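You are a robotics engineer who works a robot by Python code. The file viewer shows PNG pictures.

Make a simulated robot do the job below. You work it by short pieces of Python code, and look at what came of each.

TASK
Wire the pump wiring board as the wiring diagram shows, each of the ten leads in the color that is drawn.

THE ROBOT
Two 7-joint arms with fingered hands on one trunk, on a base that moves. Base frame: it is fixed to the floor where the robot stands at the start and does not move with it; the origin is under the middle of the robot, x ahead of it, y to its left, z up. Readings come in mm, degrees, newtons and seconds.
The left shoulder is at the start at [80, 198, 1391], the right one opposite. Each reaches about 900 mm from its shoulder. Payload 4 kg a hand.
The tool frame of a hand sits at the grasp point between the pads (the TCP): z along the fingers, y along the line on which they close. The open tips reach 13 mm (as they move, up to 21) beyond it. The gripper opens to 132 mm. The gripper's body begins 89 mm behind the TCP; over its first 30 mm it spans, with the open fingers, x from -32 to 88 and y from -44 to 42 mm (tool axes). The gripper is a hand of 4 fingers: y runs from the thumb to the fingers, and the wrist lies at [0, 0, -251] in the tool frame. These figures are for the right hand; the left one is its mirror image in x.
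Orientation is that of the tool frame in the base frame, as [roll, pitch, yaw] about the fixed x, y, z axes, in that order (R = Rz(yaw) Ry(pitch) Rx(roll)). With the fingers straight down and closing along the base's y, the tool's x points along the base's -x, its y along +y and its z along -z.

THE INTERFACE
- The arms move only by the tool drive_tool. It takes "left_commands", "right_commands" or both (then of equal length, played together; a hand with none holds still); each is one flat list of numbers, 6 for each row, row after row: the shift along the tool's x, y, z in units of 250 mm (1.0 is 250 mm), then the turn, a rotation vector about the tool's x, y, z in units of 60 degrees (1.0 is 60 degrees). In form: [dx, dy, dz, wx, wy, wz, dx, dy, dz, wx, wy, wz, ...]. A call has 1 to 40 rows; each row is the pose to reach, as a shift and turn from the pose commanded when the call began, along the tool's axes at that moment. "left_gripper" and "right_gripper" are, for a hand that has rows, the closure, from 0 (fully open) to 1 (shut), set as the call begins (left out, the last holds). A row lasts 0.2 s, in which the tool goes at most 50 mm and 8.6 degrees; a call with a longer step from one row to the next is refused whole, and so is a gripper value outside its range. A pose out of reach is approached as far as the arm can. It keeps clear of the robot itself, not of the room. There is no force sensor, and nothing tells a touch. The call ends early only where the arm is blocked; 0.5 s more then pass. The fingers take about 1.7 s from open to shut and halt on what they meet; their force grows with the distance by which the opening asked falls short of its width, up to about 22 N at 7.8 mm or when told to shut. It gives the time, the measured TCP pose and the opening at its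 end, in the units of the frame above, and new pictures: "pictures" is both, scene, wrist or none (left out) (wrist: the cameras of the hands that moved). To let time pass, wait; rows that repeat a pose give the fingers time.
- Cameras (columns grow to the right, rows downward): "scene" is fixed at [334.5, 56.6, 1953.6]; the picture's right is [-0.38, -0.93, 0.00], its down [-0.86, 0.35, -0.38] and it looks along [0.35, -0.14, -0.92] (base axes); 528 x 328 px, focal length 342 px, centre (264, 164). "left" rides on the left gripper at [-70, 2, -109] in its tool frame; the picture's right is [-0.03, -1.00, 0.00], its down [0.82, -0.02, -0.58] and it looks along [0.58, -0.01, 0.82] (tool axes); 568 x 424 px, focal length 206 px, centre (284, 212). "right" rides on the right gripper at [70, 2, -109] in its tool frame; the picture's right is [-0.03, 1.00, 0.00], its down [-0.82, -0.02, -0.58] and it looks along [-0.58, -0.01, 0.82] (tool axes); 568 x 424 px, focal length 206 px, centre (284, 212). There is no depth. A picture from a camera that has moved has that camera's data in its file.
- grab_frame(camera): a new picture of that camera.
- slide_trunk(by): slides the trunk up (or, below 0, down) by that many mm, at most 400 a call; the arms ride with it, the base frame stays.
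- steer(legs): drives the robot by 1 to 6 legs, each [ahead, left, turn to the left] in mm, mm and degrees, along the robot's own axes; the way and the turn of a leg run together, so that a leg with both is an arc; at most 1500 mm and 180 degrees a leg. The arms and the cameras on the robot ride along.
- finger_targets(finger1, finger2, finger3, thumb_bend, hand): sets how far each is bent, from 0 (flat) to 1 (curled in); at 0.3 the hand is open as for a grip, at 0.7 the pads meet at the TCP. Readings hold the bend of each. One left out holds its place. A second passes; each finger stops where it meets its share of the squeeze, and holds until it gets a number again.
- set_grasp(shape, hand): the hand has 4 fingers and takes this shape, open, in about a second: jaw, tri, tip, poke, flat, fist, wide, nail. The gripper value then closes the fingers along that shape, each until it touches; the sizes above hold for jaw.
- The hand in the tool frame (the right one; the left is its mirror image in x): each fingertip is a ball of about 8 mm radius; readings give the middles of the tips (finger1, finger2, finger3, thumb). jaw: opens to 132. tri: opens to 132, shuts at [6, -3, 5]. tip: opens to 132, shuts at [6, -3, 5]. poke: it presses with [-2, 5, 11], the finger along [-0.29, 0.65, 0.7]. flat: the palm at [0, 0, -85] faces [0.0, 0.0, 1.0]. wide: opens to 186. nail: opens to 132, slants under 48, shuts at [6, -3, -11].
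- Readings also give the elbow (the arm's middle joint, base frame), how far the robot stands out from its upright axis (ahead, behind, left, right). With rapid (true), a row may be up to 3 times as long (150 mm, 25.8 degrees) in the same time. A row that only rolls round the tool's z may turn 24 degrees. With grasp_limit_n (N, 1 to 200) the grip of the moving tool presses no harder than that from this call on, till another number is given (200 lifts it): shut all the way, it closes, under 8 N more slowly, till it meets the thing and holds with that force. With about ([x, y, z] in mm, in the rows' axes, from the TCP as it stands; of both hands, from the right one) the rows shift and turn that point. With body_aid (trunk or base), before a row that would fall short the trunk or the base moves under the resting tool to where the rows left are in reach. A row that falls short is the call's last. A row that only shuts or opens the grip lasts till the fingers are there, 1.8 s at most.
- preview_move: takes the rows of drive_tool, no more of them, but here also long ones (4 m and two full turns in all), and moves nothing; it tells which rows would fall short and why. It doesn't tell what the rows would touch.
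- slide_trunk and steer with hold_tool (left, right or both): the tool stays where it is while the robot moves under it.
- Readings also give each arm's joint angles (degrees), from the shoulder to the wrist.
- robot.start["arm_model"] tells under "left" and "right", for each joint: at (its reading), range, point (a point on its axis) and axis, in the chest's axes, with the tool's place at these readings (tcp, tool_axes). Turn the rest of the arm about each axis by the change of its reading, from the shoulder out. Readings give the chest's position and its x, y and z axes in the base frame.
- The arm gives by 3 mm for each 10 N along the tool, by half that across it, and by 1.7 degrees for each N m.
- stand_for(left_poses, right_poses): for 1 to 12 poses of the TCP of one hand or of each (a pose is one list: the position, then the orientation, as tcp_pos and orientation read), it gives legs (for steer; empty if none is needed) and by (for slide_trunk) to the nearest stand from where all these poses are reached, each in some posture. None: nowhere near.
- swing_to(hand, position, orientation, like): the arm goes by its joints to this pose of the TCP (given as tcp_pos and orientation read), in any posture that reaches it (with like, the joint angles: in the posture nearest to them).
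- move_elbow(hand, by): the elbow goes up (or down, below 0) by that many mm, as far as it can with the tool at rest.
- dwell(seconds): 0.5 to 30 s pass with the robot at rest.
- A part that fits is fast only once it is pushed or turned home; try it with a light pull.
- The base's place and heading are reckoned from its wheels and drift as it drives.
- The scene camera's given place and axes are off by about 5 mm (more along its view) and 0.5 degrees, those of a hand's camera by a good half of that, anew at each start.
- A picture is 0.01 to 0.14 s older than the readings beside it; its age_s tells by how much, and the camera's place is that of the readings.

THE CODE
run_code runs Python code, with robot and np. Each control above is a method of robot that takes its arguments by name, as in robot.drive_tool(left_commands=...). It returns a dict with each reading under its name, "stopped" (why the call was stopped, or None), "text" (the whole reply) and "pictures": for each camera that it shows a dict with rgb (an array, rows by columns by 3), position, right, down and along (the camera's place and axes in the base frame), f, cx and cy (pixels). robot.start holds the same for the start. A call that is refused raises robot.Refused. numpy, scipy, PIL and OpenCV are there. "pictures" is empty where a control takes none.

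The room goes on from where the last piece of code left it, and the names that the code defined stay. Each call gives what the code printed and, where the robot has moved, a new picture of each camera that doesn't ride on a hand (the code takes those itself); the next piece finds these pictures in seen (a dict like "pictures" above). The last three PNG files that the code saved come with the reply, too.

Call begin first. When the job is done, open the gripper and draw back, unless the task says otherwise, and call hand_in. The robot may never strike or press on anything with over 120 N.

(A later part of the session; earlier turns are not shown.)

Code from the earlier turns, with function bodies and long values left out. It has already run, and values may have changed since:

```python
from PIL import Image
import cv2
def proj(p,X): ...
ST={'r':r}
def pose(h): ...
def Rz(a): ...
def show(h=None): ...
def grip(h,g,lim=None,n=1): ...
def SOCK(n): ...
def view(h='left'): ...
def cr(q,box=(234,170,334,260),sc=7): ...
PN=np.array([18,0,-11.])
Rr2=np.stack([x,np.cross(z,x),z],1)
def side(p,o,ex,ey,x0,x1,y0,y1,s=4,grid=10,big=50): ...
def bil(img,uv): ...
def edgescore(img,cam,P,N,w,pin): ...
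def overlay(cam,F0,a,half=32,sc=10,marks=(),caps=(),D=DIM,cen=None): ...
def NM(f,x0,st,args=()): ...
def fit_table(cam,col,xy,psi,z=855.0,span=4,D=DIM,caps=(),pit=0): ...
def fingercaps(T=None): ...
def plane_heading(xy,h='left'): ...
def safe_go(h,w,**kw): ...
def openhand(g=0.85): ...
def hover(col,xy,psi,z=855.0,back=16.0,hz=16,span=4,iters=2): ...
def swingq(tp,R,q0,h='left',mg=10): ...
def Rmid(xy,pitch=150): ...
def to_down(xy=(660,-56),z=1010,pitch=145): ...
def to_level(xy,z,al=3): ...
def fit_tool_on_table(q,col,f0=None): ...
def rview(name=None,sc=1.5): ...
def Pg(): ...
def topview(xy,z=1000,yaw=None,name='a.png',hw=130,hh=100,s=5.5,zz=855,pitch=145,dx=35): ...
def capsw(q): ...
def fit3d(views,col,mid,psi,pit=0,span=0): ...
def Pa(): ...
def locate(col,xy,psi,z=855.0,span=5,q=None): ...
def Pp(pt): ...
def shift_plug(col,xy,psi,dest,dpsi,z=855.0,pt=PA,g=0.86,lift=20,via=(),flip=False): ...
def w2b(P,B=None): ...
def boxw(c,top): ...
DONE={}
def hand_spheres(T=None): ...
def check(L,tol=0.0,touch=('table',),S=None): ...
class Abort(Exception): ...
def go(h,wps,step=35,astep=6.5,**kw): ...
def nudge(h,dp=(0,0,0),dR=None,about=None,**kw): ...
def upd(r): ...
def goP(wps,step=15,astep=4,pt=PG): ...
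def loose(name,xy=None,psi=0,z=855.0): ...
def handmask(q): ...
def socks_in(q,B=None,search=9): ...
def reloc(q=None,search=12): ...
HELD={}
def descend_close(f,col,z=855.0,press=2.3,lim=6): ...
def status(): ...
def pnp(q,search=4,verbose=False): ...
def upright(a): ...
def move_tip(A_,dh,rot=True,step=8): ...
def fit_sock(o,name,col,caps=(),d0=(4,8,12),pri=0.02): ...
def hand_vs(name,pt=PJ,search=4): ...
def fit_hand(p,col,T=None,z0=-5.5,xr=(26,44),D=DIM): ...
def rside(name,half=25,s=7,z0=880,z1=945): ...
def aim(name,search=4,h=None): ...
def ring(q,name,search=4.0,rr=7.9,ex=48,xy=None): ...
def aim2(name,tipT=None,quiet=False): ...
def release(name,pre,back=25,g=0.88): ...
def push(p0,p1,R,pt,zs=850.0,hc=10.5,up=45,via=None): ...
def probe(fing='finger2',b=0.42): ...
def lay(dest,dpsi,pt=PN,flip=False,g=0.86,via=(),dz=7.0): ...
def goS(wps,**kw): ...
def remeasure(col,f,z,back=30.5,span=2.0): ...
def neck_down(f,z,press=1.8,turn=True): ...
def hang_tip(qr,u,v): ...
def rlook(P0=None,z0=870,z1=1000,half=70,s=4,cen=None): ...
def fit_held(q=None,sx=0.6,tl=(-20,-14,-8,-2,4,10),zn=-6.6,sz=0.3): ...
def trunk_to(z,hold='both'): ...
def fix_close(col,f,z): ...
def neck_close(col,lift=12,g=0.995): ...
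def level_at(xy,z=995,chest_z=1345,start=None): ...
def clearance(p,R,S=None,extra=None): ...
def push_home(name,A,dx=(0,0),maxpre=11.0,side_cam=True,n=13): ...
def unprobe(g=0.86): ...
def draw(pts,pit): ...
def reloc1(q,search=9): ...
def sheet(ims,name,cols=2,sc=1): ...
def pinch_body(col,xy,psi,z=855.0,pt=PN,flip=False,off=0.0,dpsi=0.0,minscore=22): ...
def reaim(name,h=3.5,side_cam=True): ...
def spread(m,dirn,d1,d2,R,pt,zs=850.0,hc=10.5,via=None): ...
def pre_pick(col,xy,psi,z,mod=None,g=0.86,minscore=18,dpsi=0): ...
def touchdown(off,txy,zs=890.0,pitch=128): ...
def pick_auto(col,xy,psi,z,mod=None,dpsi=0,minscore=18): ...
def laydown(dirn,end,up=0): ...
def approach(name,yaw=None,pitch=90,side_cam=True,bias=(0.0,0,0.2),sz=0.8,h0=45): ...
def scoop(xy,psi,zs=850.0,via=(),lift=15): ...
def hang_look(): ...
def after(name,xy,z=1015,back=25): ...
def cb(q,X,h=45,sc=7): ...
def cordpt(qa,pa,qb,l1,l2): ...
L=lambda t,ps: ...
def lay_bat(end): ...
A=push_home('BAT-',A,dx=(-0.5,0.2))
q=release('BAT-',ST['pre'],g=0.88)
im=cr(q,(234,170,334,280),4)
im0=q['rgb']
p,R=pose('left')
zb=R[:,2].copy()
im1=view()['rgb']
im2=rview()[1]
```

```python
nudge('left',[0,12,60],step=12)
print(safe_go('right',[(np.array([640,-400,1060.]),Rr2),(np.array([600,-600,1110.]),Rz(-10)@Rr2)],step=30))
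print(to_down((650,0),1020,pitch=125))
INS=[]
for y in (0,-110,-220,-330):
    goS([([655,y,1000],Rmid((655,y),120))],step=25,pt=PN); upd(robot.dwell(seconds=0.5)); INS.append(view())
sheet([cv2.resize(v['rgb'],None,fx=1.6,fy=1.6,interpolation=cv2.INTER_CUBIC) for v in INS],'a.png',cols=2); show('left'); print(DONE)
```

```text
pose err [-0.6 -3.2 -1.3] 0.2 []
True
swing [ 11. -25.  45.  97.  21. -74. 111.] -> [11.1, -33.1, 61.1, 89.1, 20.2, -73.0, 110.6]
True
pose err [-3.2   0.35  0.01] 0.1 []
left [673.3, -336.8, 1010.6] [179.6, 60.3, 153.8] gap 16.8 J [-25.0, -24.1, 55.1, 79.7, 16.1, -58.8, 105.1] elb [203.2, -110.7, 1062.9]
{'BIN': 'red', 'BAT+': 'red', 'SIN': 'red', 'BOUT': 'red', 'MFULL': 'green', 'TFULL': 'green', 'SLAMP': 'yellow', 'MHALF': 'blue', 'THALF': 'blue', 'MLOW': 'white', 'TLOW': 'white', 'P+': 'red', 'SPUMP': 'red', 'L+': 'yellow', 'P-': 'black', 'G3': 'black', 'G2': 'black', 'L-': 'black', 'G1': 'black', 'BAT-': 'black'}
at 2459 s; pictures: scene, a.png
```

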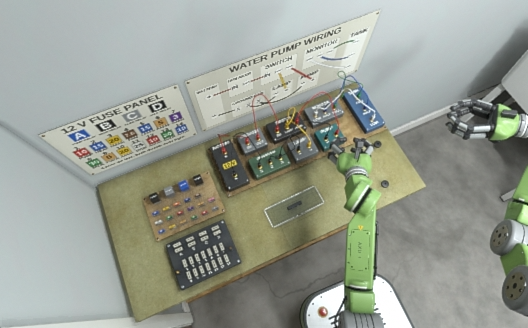

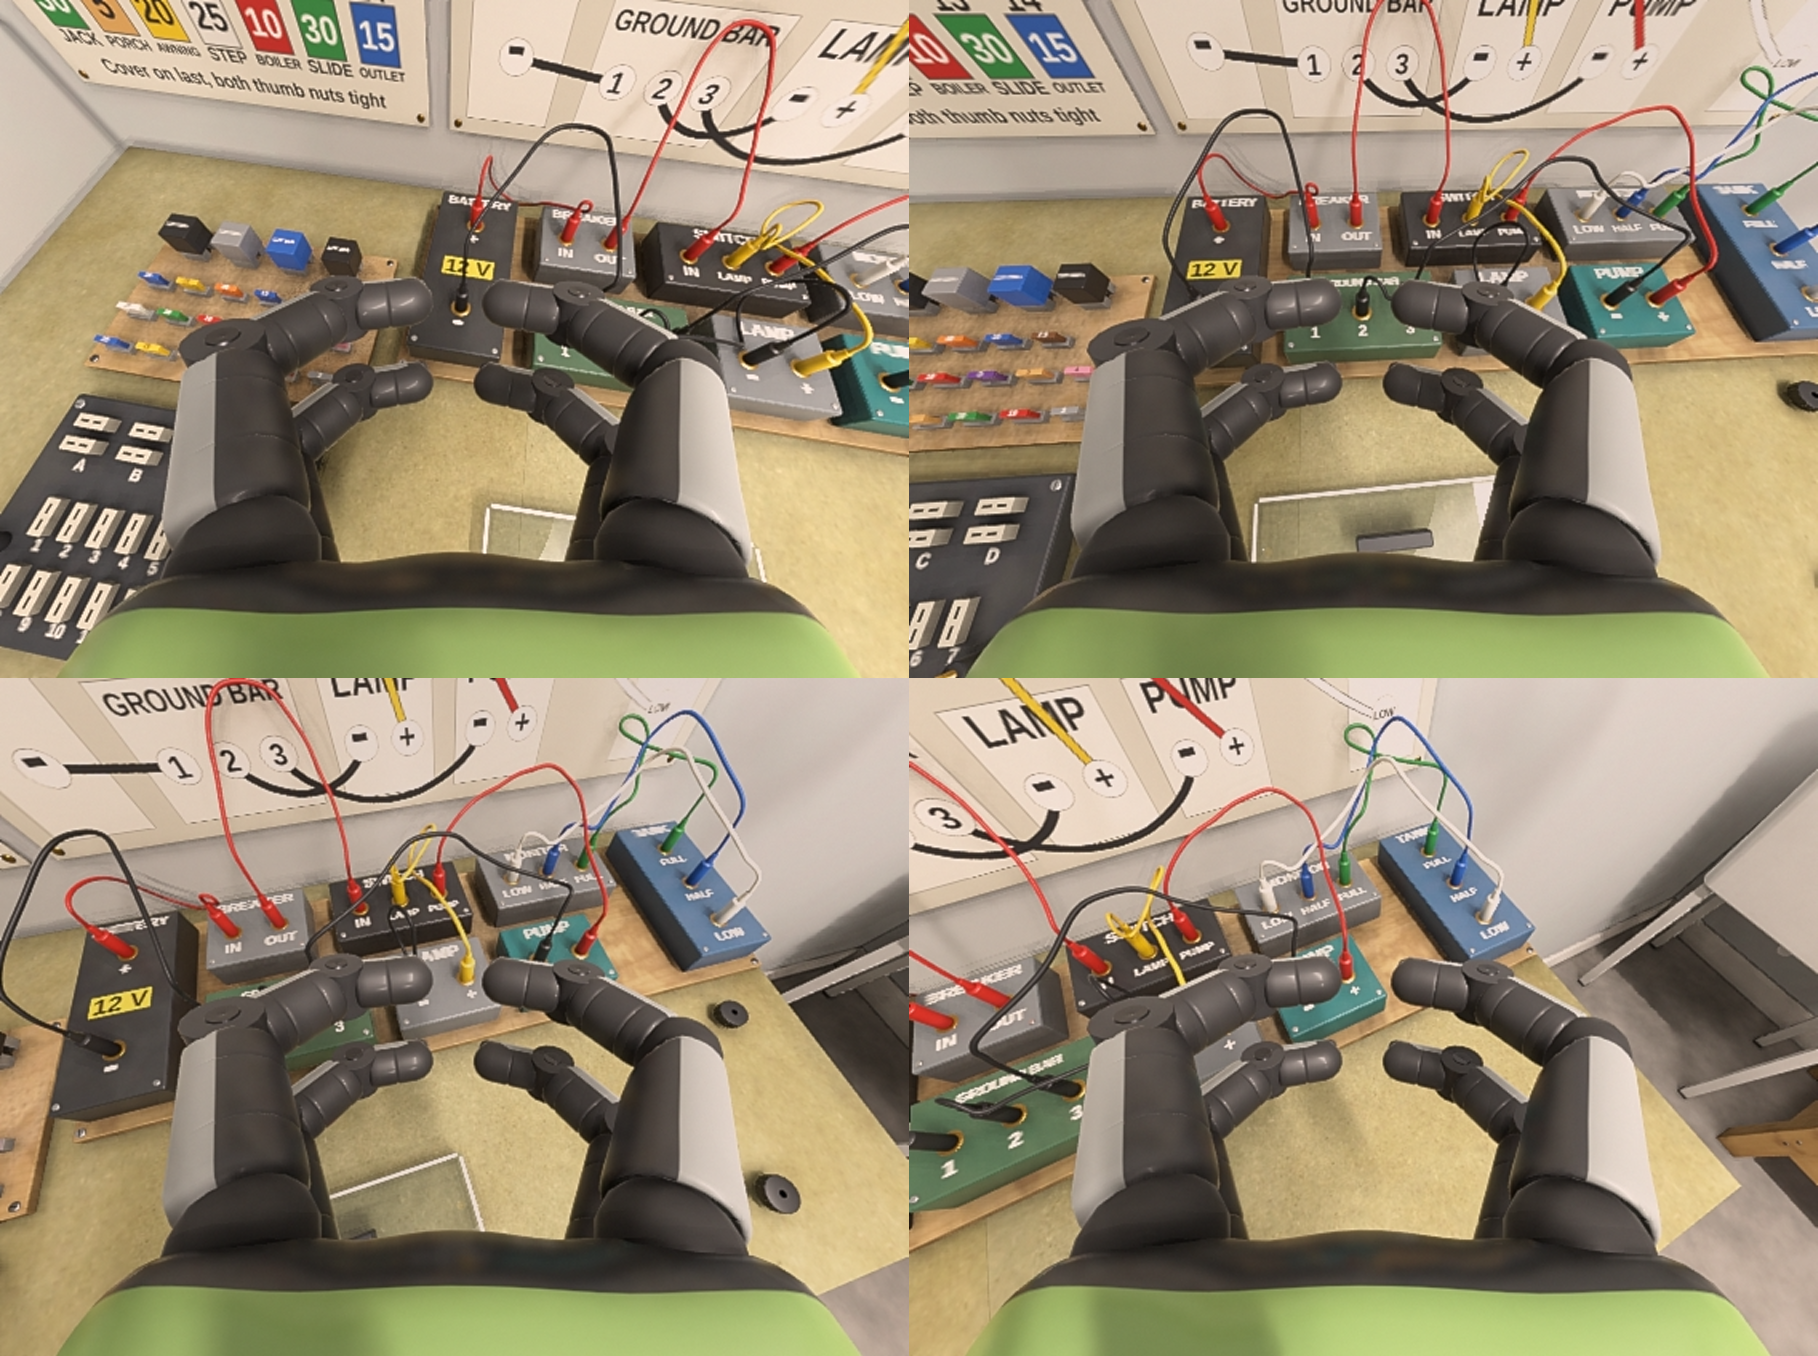

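```python
goS([([650,-150,1070],Rmid((650,-150),125)),([640,150,1100],Rmid((640,150),125))],step=30,pt=PN)
RV=[]
Rq=Rz(-20)@Rr2
for y in (-590,-490,-390,-290,-190,-100):
    if safe_go('right',[(np.array([668,y,1000.]),Rq)],step=25):
        upd(robot.dwell(seconds=0.5)); RV.append(view('right'))
show('right')
def plugcrop(v,n):
    S=SOCK(n); d=S-np.array(v['position']); d[2]=0; d/=np.linalg.norm(d); ex=np.array([d[1],-d[0],0])
    im=side(v,[S[0],S[1],0],ex,[0,0,1],-17,17,880,936,5,grid=1000,big=1000).copy()
    for z in (890,914.3,923.3):
        r_=int((936-z)*5); im[r_,:14]=(0,255,255); im[r_,-14:]=(0,255,255)
    cv2.putText(im,n,(3,14),0,0.5,(255,0,255),2); return im
names=['BAT+','BIN','BOUT','SIN','SLAMP','SPUMP','MLOW','MHALF','MFULL','TFULL','BAT-','G1','G2','G3','L-','L+','P-','P+','THALF','TLOW']
def ranked(n):
    out=[]
    for v in RV:
        X=SOCK(n)+[0,0,15]; u,w_=proj(v,X); dd=X-np.array(v['position'])
        if dd@v['along']>20 and 15<u<553 and 15<w_<165: out.append((np.linalg.norm(dd),len(out),v))
    return [o[2] for o in sorted(out)]
rows=[]
for k in (0,1):
    for part in (names[:10],names[10:]):
        rows.append(np.hstack([plugcrop(ranked(n)[min(k,len(ranked(n))-1)],n) for n in part]))
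Image.fromarray(np.vstack(rows)).save('a.png')
```

```text
pose err [-0.    3.75  0.86] 0.5 []
pose err [-3.16 -3.91 -0.54] 0.6 []
pose err [-2.3  1.7  3.3] 0.0 []
pose err [ 1.5 -1.5 -2.4] 0.2 []
pose err [-1.8  2.3  3.1] 0.5 []
pose err [-0.1 -2.7 -3.6] 0.4 []
right [668.3, -98.6, 1002.4] [-179.8, 75.7, -140.7] gap 11.9 J [-36.5, -20.8, 72.8, 32.8, -164.7, 11.0, 68.6] elb [231.7, -432.8, 1129.6]
at 2475 s; pictures: scene, a.png
```

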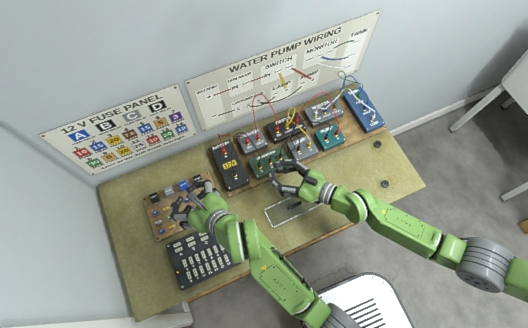

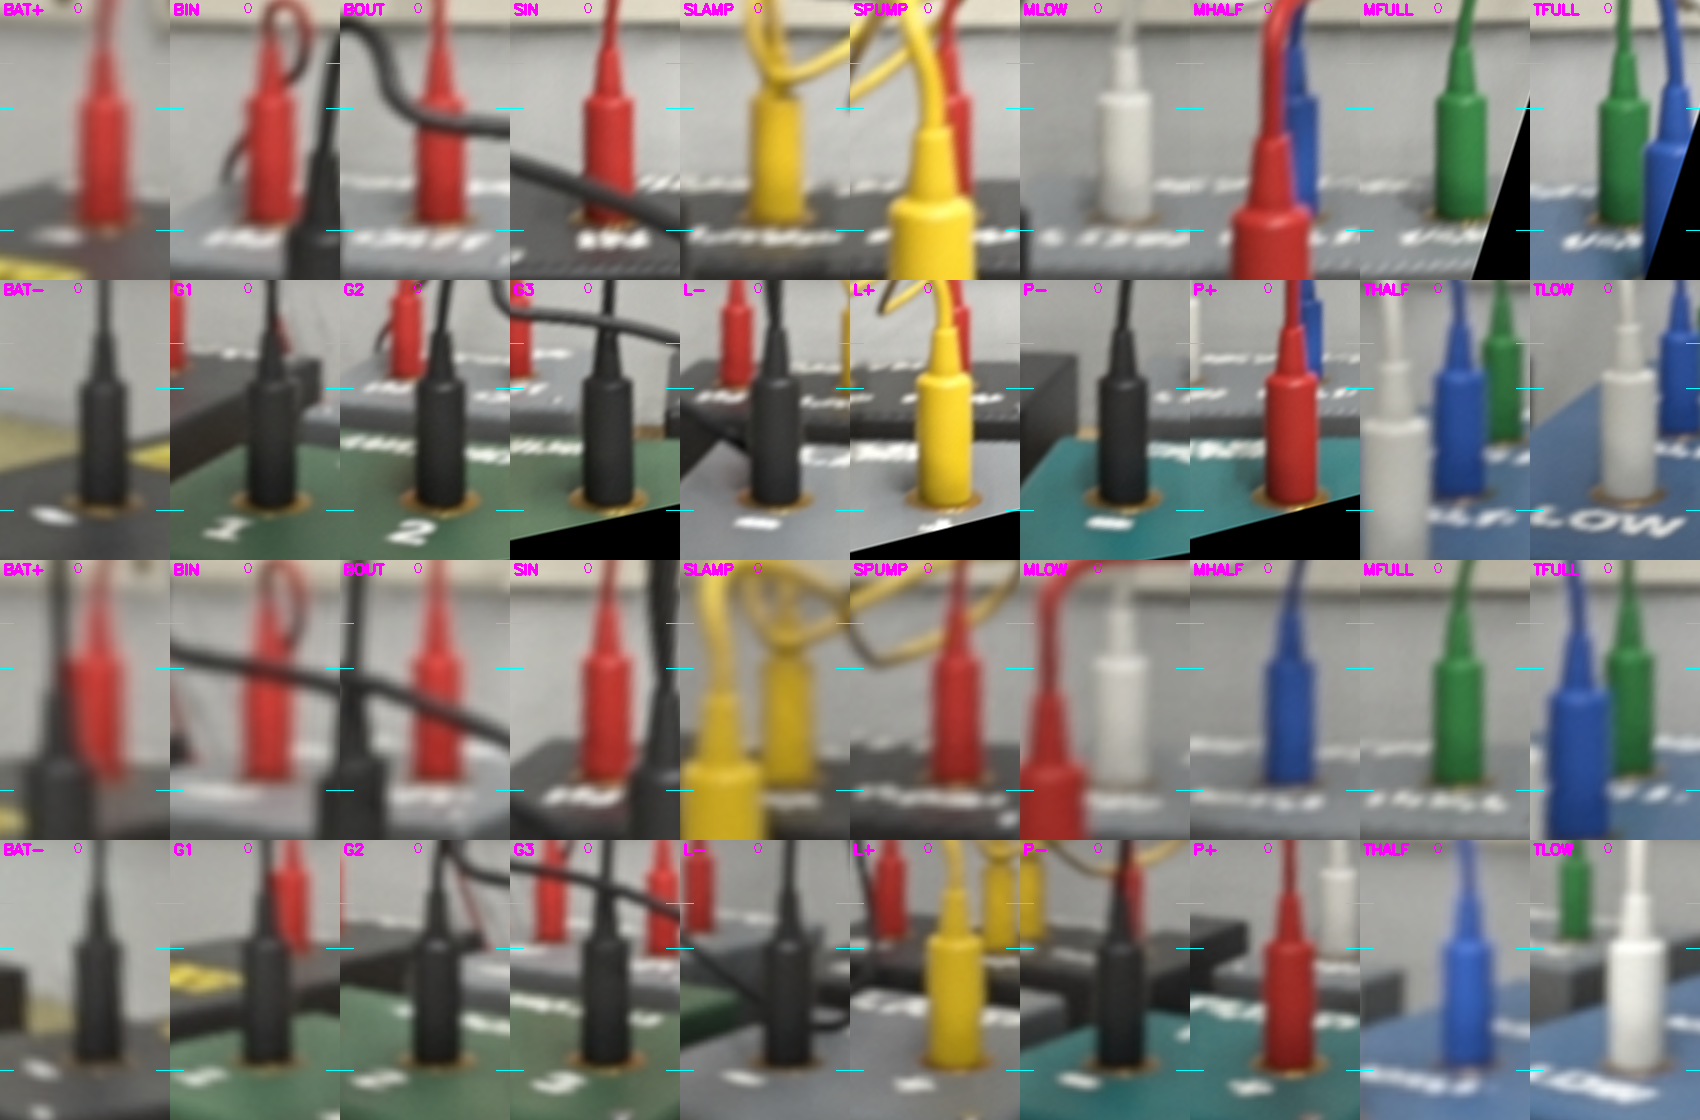

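```python
print(safe_go('right',[(np.array([650,-300,1050.]),Rq),(np.array([600,-600,1120.]),Rz(-10)@Rr2)],step=30))
goS([([640,-120,1130],Rmid((640,-120),105))],step=30,pt=PN); upd(robot.dwell(seconds=0.5)); qd=view()
goS([([640,-120,1130],Rmid((640,-120),128))],step=30,pt=PN)
r=upd(robot.steer(legs=[[-230,0,0]])); print(r['robot x, y, heading'])
for h in ('left','right'):
    upd(robot.set_grasp(shape='jaw',hand=h)); grip(h,0.0,200)
upd(robot.dwell(seconds=3)); show('left'); show('right')
s0=np.asarray(robot.start['pictures']['scene']['rgb']); s1=np.asarray(robot.grab_frame(camera='scene')['pictures']['scene']['rgb'])
f=lambda s: cv2.resize(s[50:328,80:440],None,fx=2.6,fy=2.6,interpolation=cv2.INTER_CUBIC)
sheet([f(s0),f(s1)],'a.png',cols=2)
Image.fromarray(cv2.resize(qd['rgb'],None,fx=2.6,fy=2.6,interpolation=cv2.INTER_CUBIC)).save('b.png')
```

```text
NOT REACHABLE right hand would fall short: row 4 (row 4: the arm would meet the robot's body; short by 12.0 mm and 0.0 degrees; another posture of the arm reaches the last pose; with body_aid the robot looks for a place from which the rows are in reach)
right fingertips at the last pose, as now bent (base frame): [[589.0, -591.0, 1100.0], [595.0, -584.0, 1135.0], [616.0, -602.0, 1135.0], [612.0, -609.0, 1100.0]]
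False
pose err [ 3.74 -2.86 -0.44] 0.5 []
[-152.6, -284.6, -0.4]
left [431.5, -120.3, 1137.1] [-179.9, 52.1, 176.6] gap 130.7 J [-3.3, -28.6, 68.2, 94.5, 29.9, -98.3, 120.2] elb [-12.9, -91.2, 1105.2]
right [441.4, -97.3, 1001.9] [-179.8, 75.7, -140.7] gap 131.6 J [-36.4, -20.8, 72.9, 32.9, -164.7, 11.2, 68.5] elb [7.0, -429.3, 1123.4]
at 2488 s; pictures: scene, a.png, b.png
```

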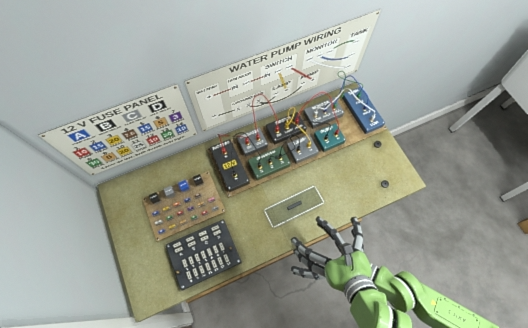

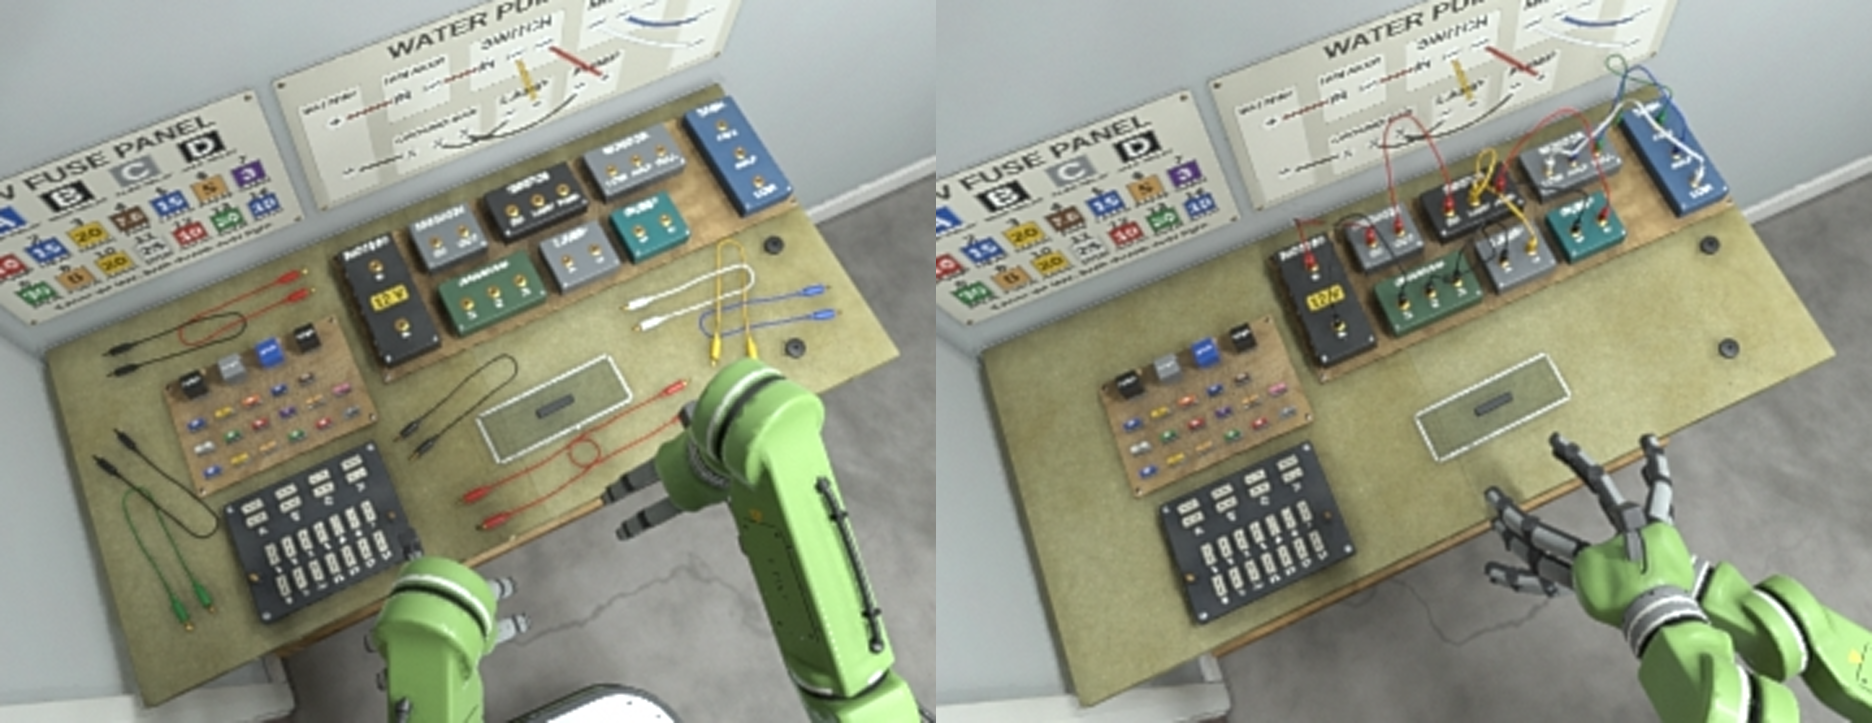

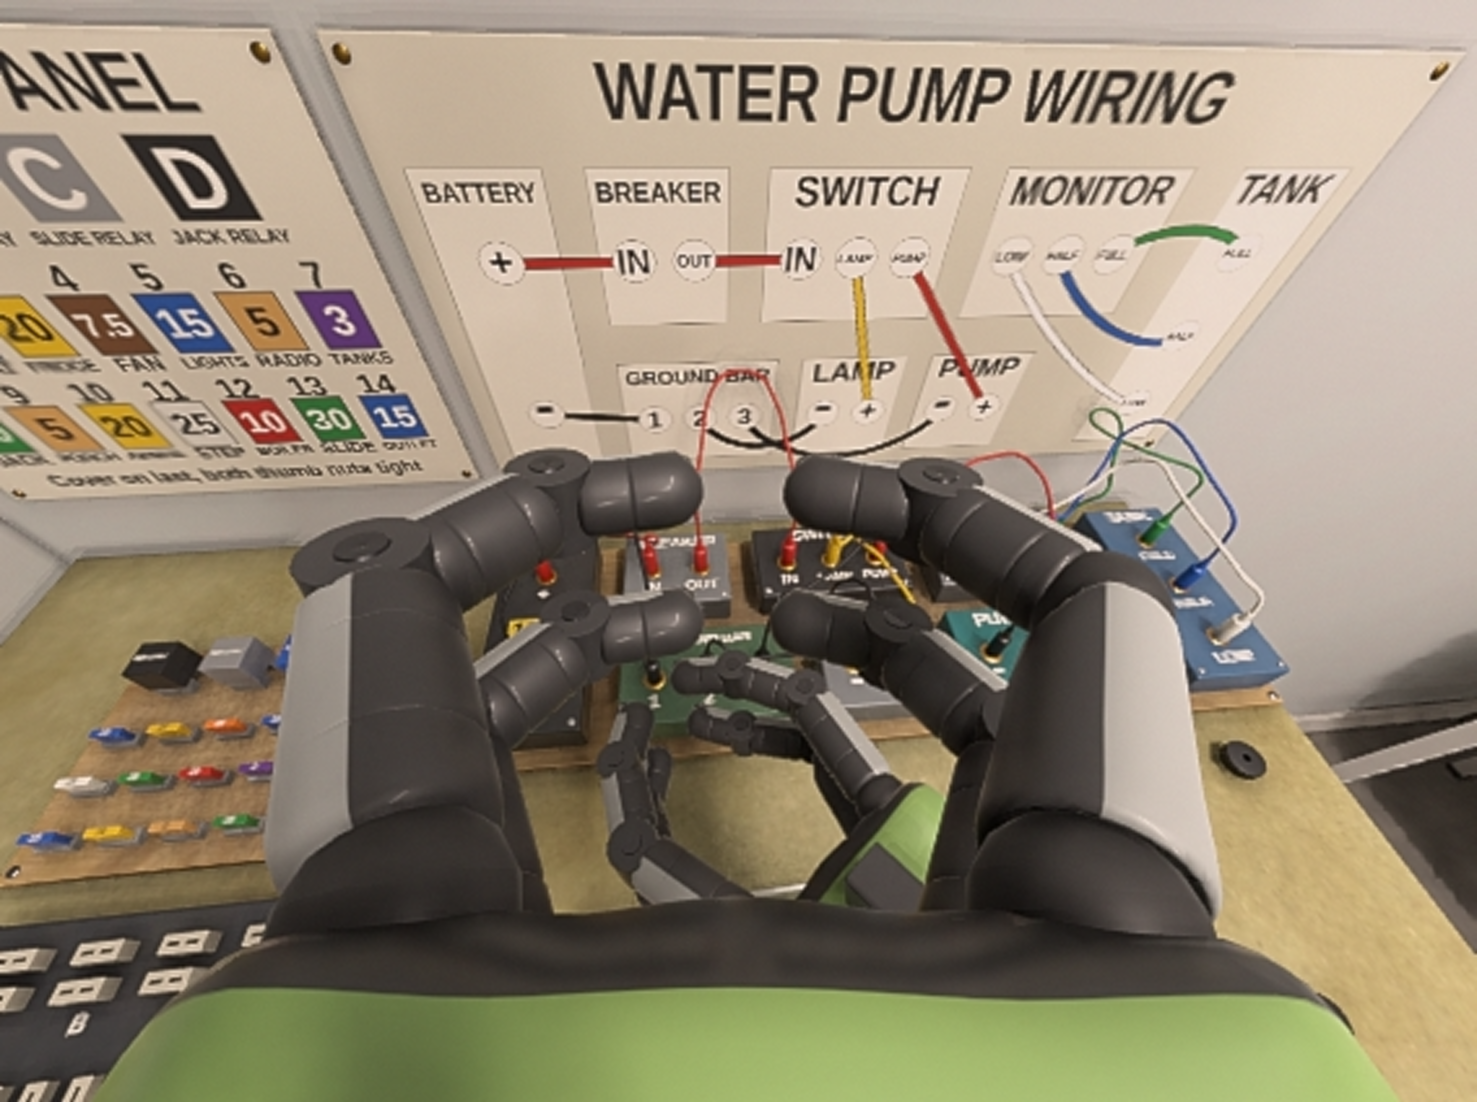

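```python
p,R=pose('left')
print(safe_go('left',[(p+[0,200,10],Rz(18)@R)],step=25))
upd(robot.dwell(seconds=5)); show('left'); show('right')
s1=np.asarray(robot.grab_frame(camera='scene')['pictures']['scene']['rgb'])
Image.fromarray(cv2.resize(s1[60:240,190:420],None,fx=6,fy=6,interpolation=cv2.INTER_CUBIC)).save('a.png')
```

```text
True
left [431.9, 78.1, 1146.0] [-179.7, 52.0, -165.4] gap 130.7 J [21.6, -23.5, 70.5, 86.6, 35.4, -98.2, 115.2] elb [7.2, -58.8, 1118.1]
right [441.4, -97.0, 1001.8] [-179.8, 75.7, -140.7] gap 131.6 J [-36.4, -20.8, 72.9, 32.9, -164.7, 11.2, 68.5] elb [7.0, -429.3, 1123.4]
at 2495 s; pictures: scene, a.png
```

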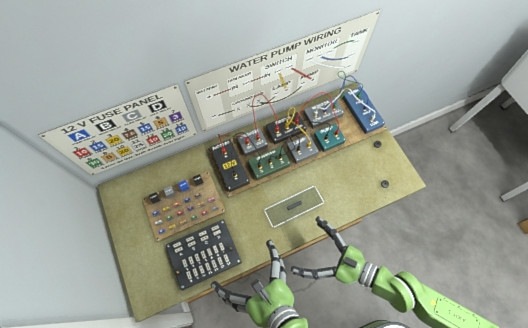

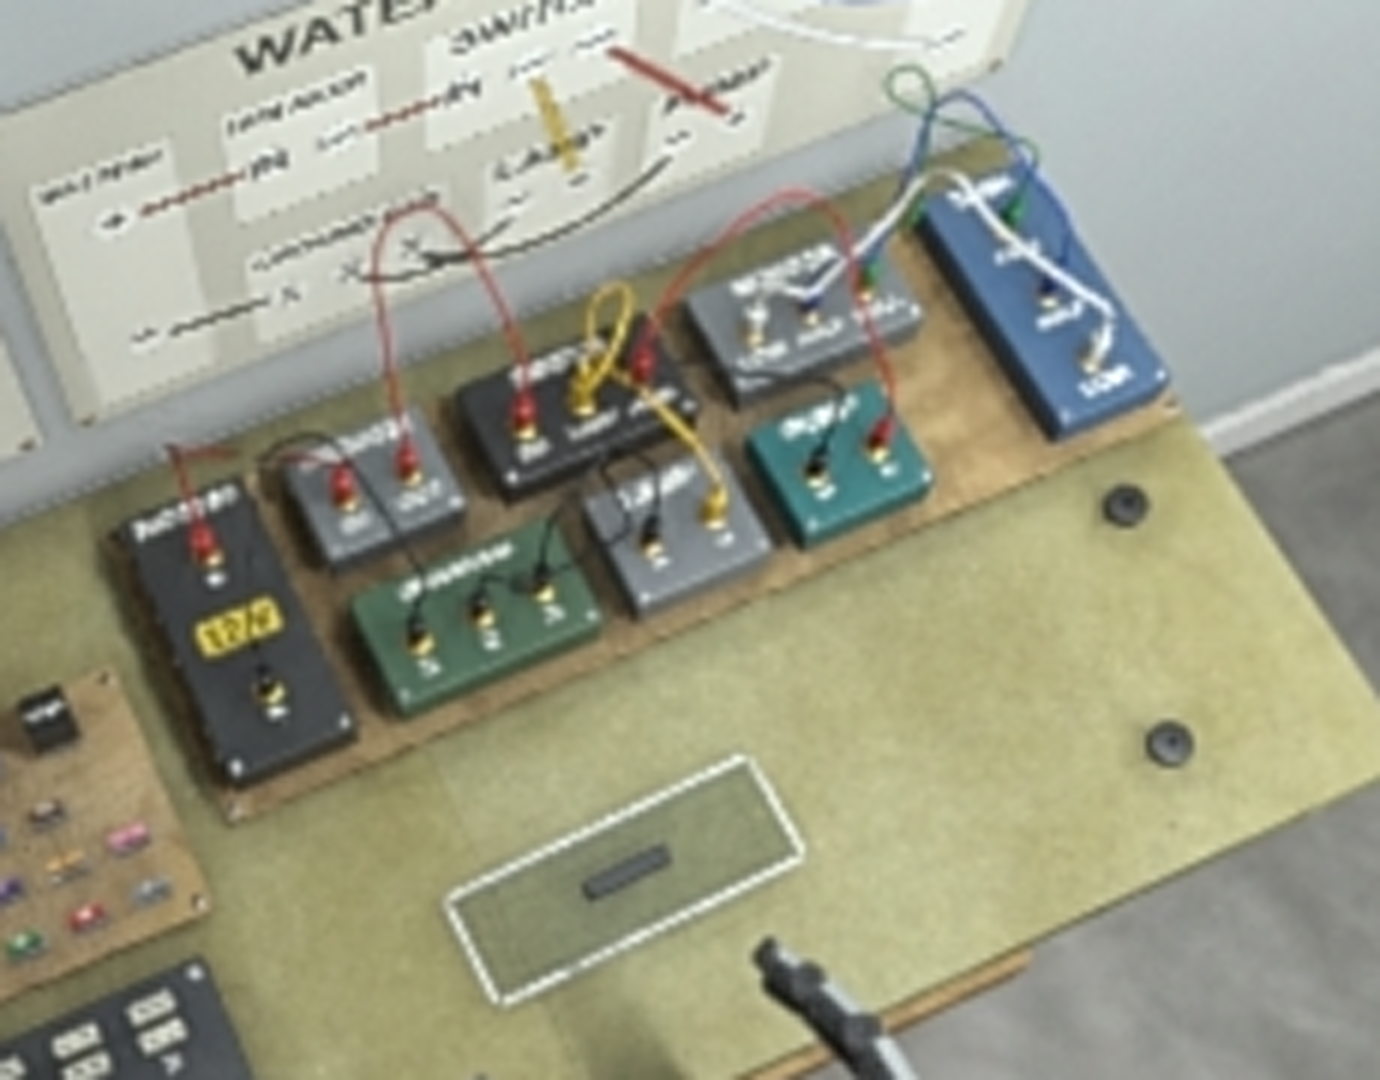

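Request:
hand_in()

```text
Handed in.
```

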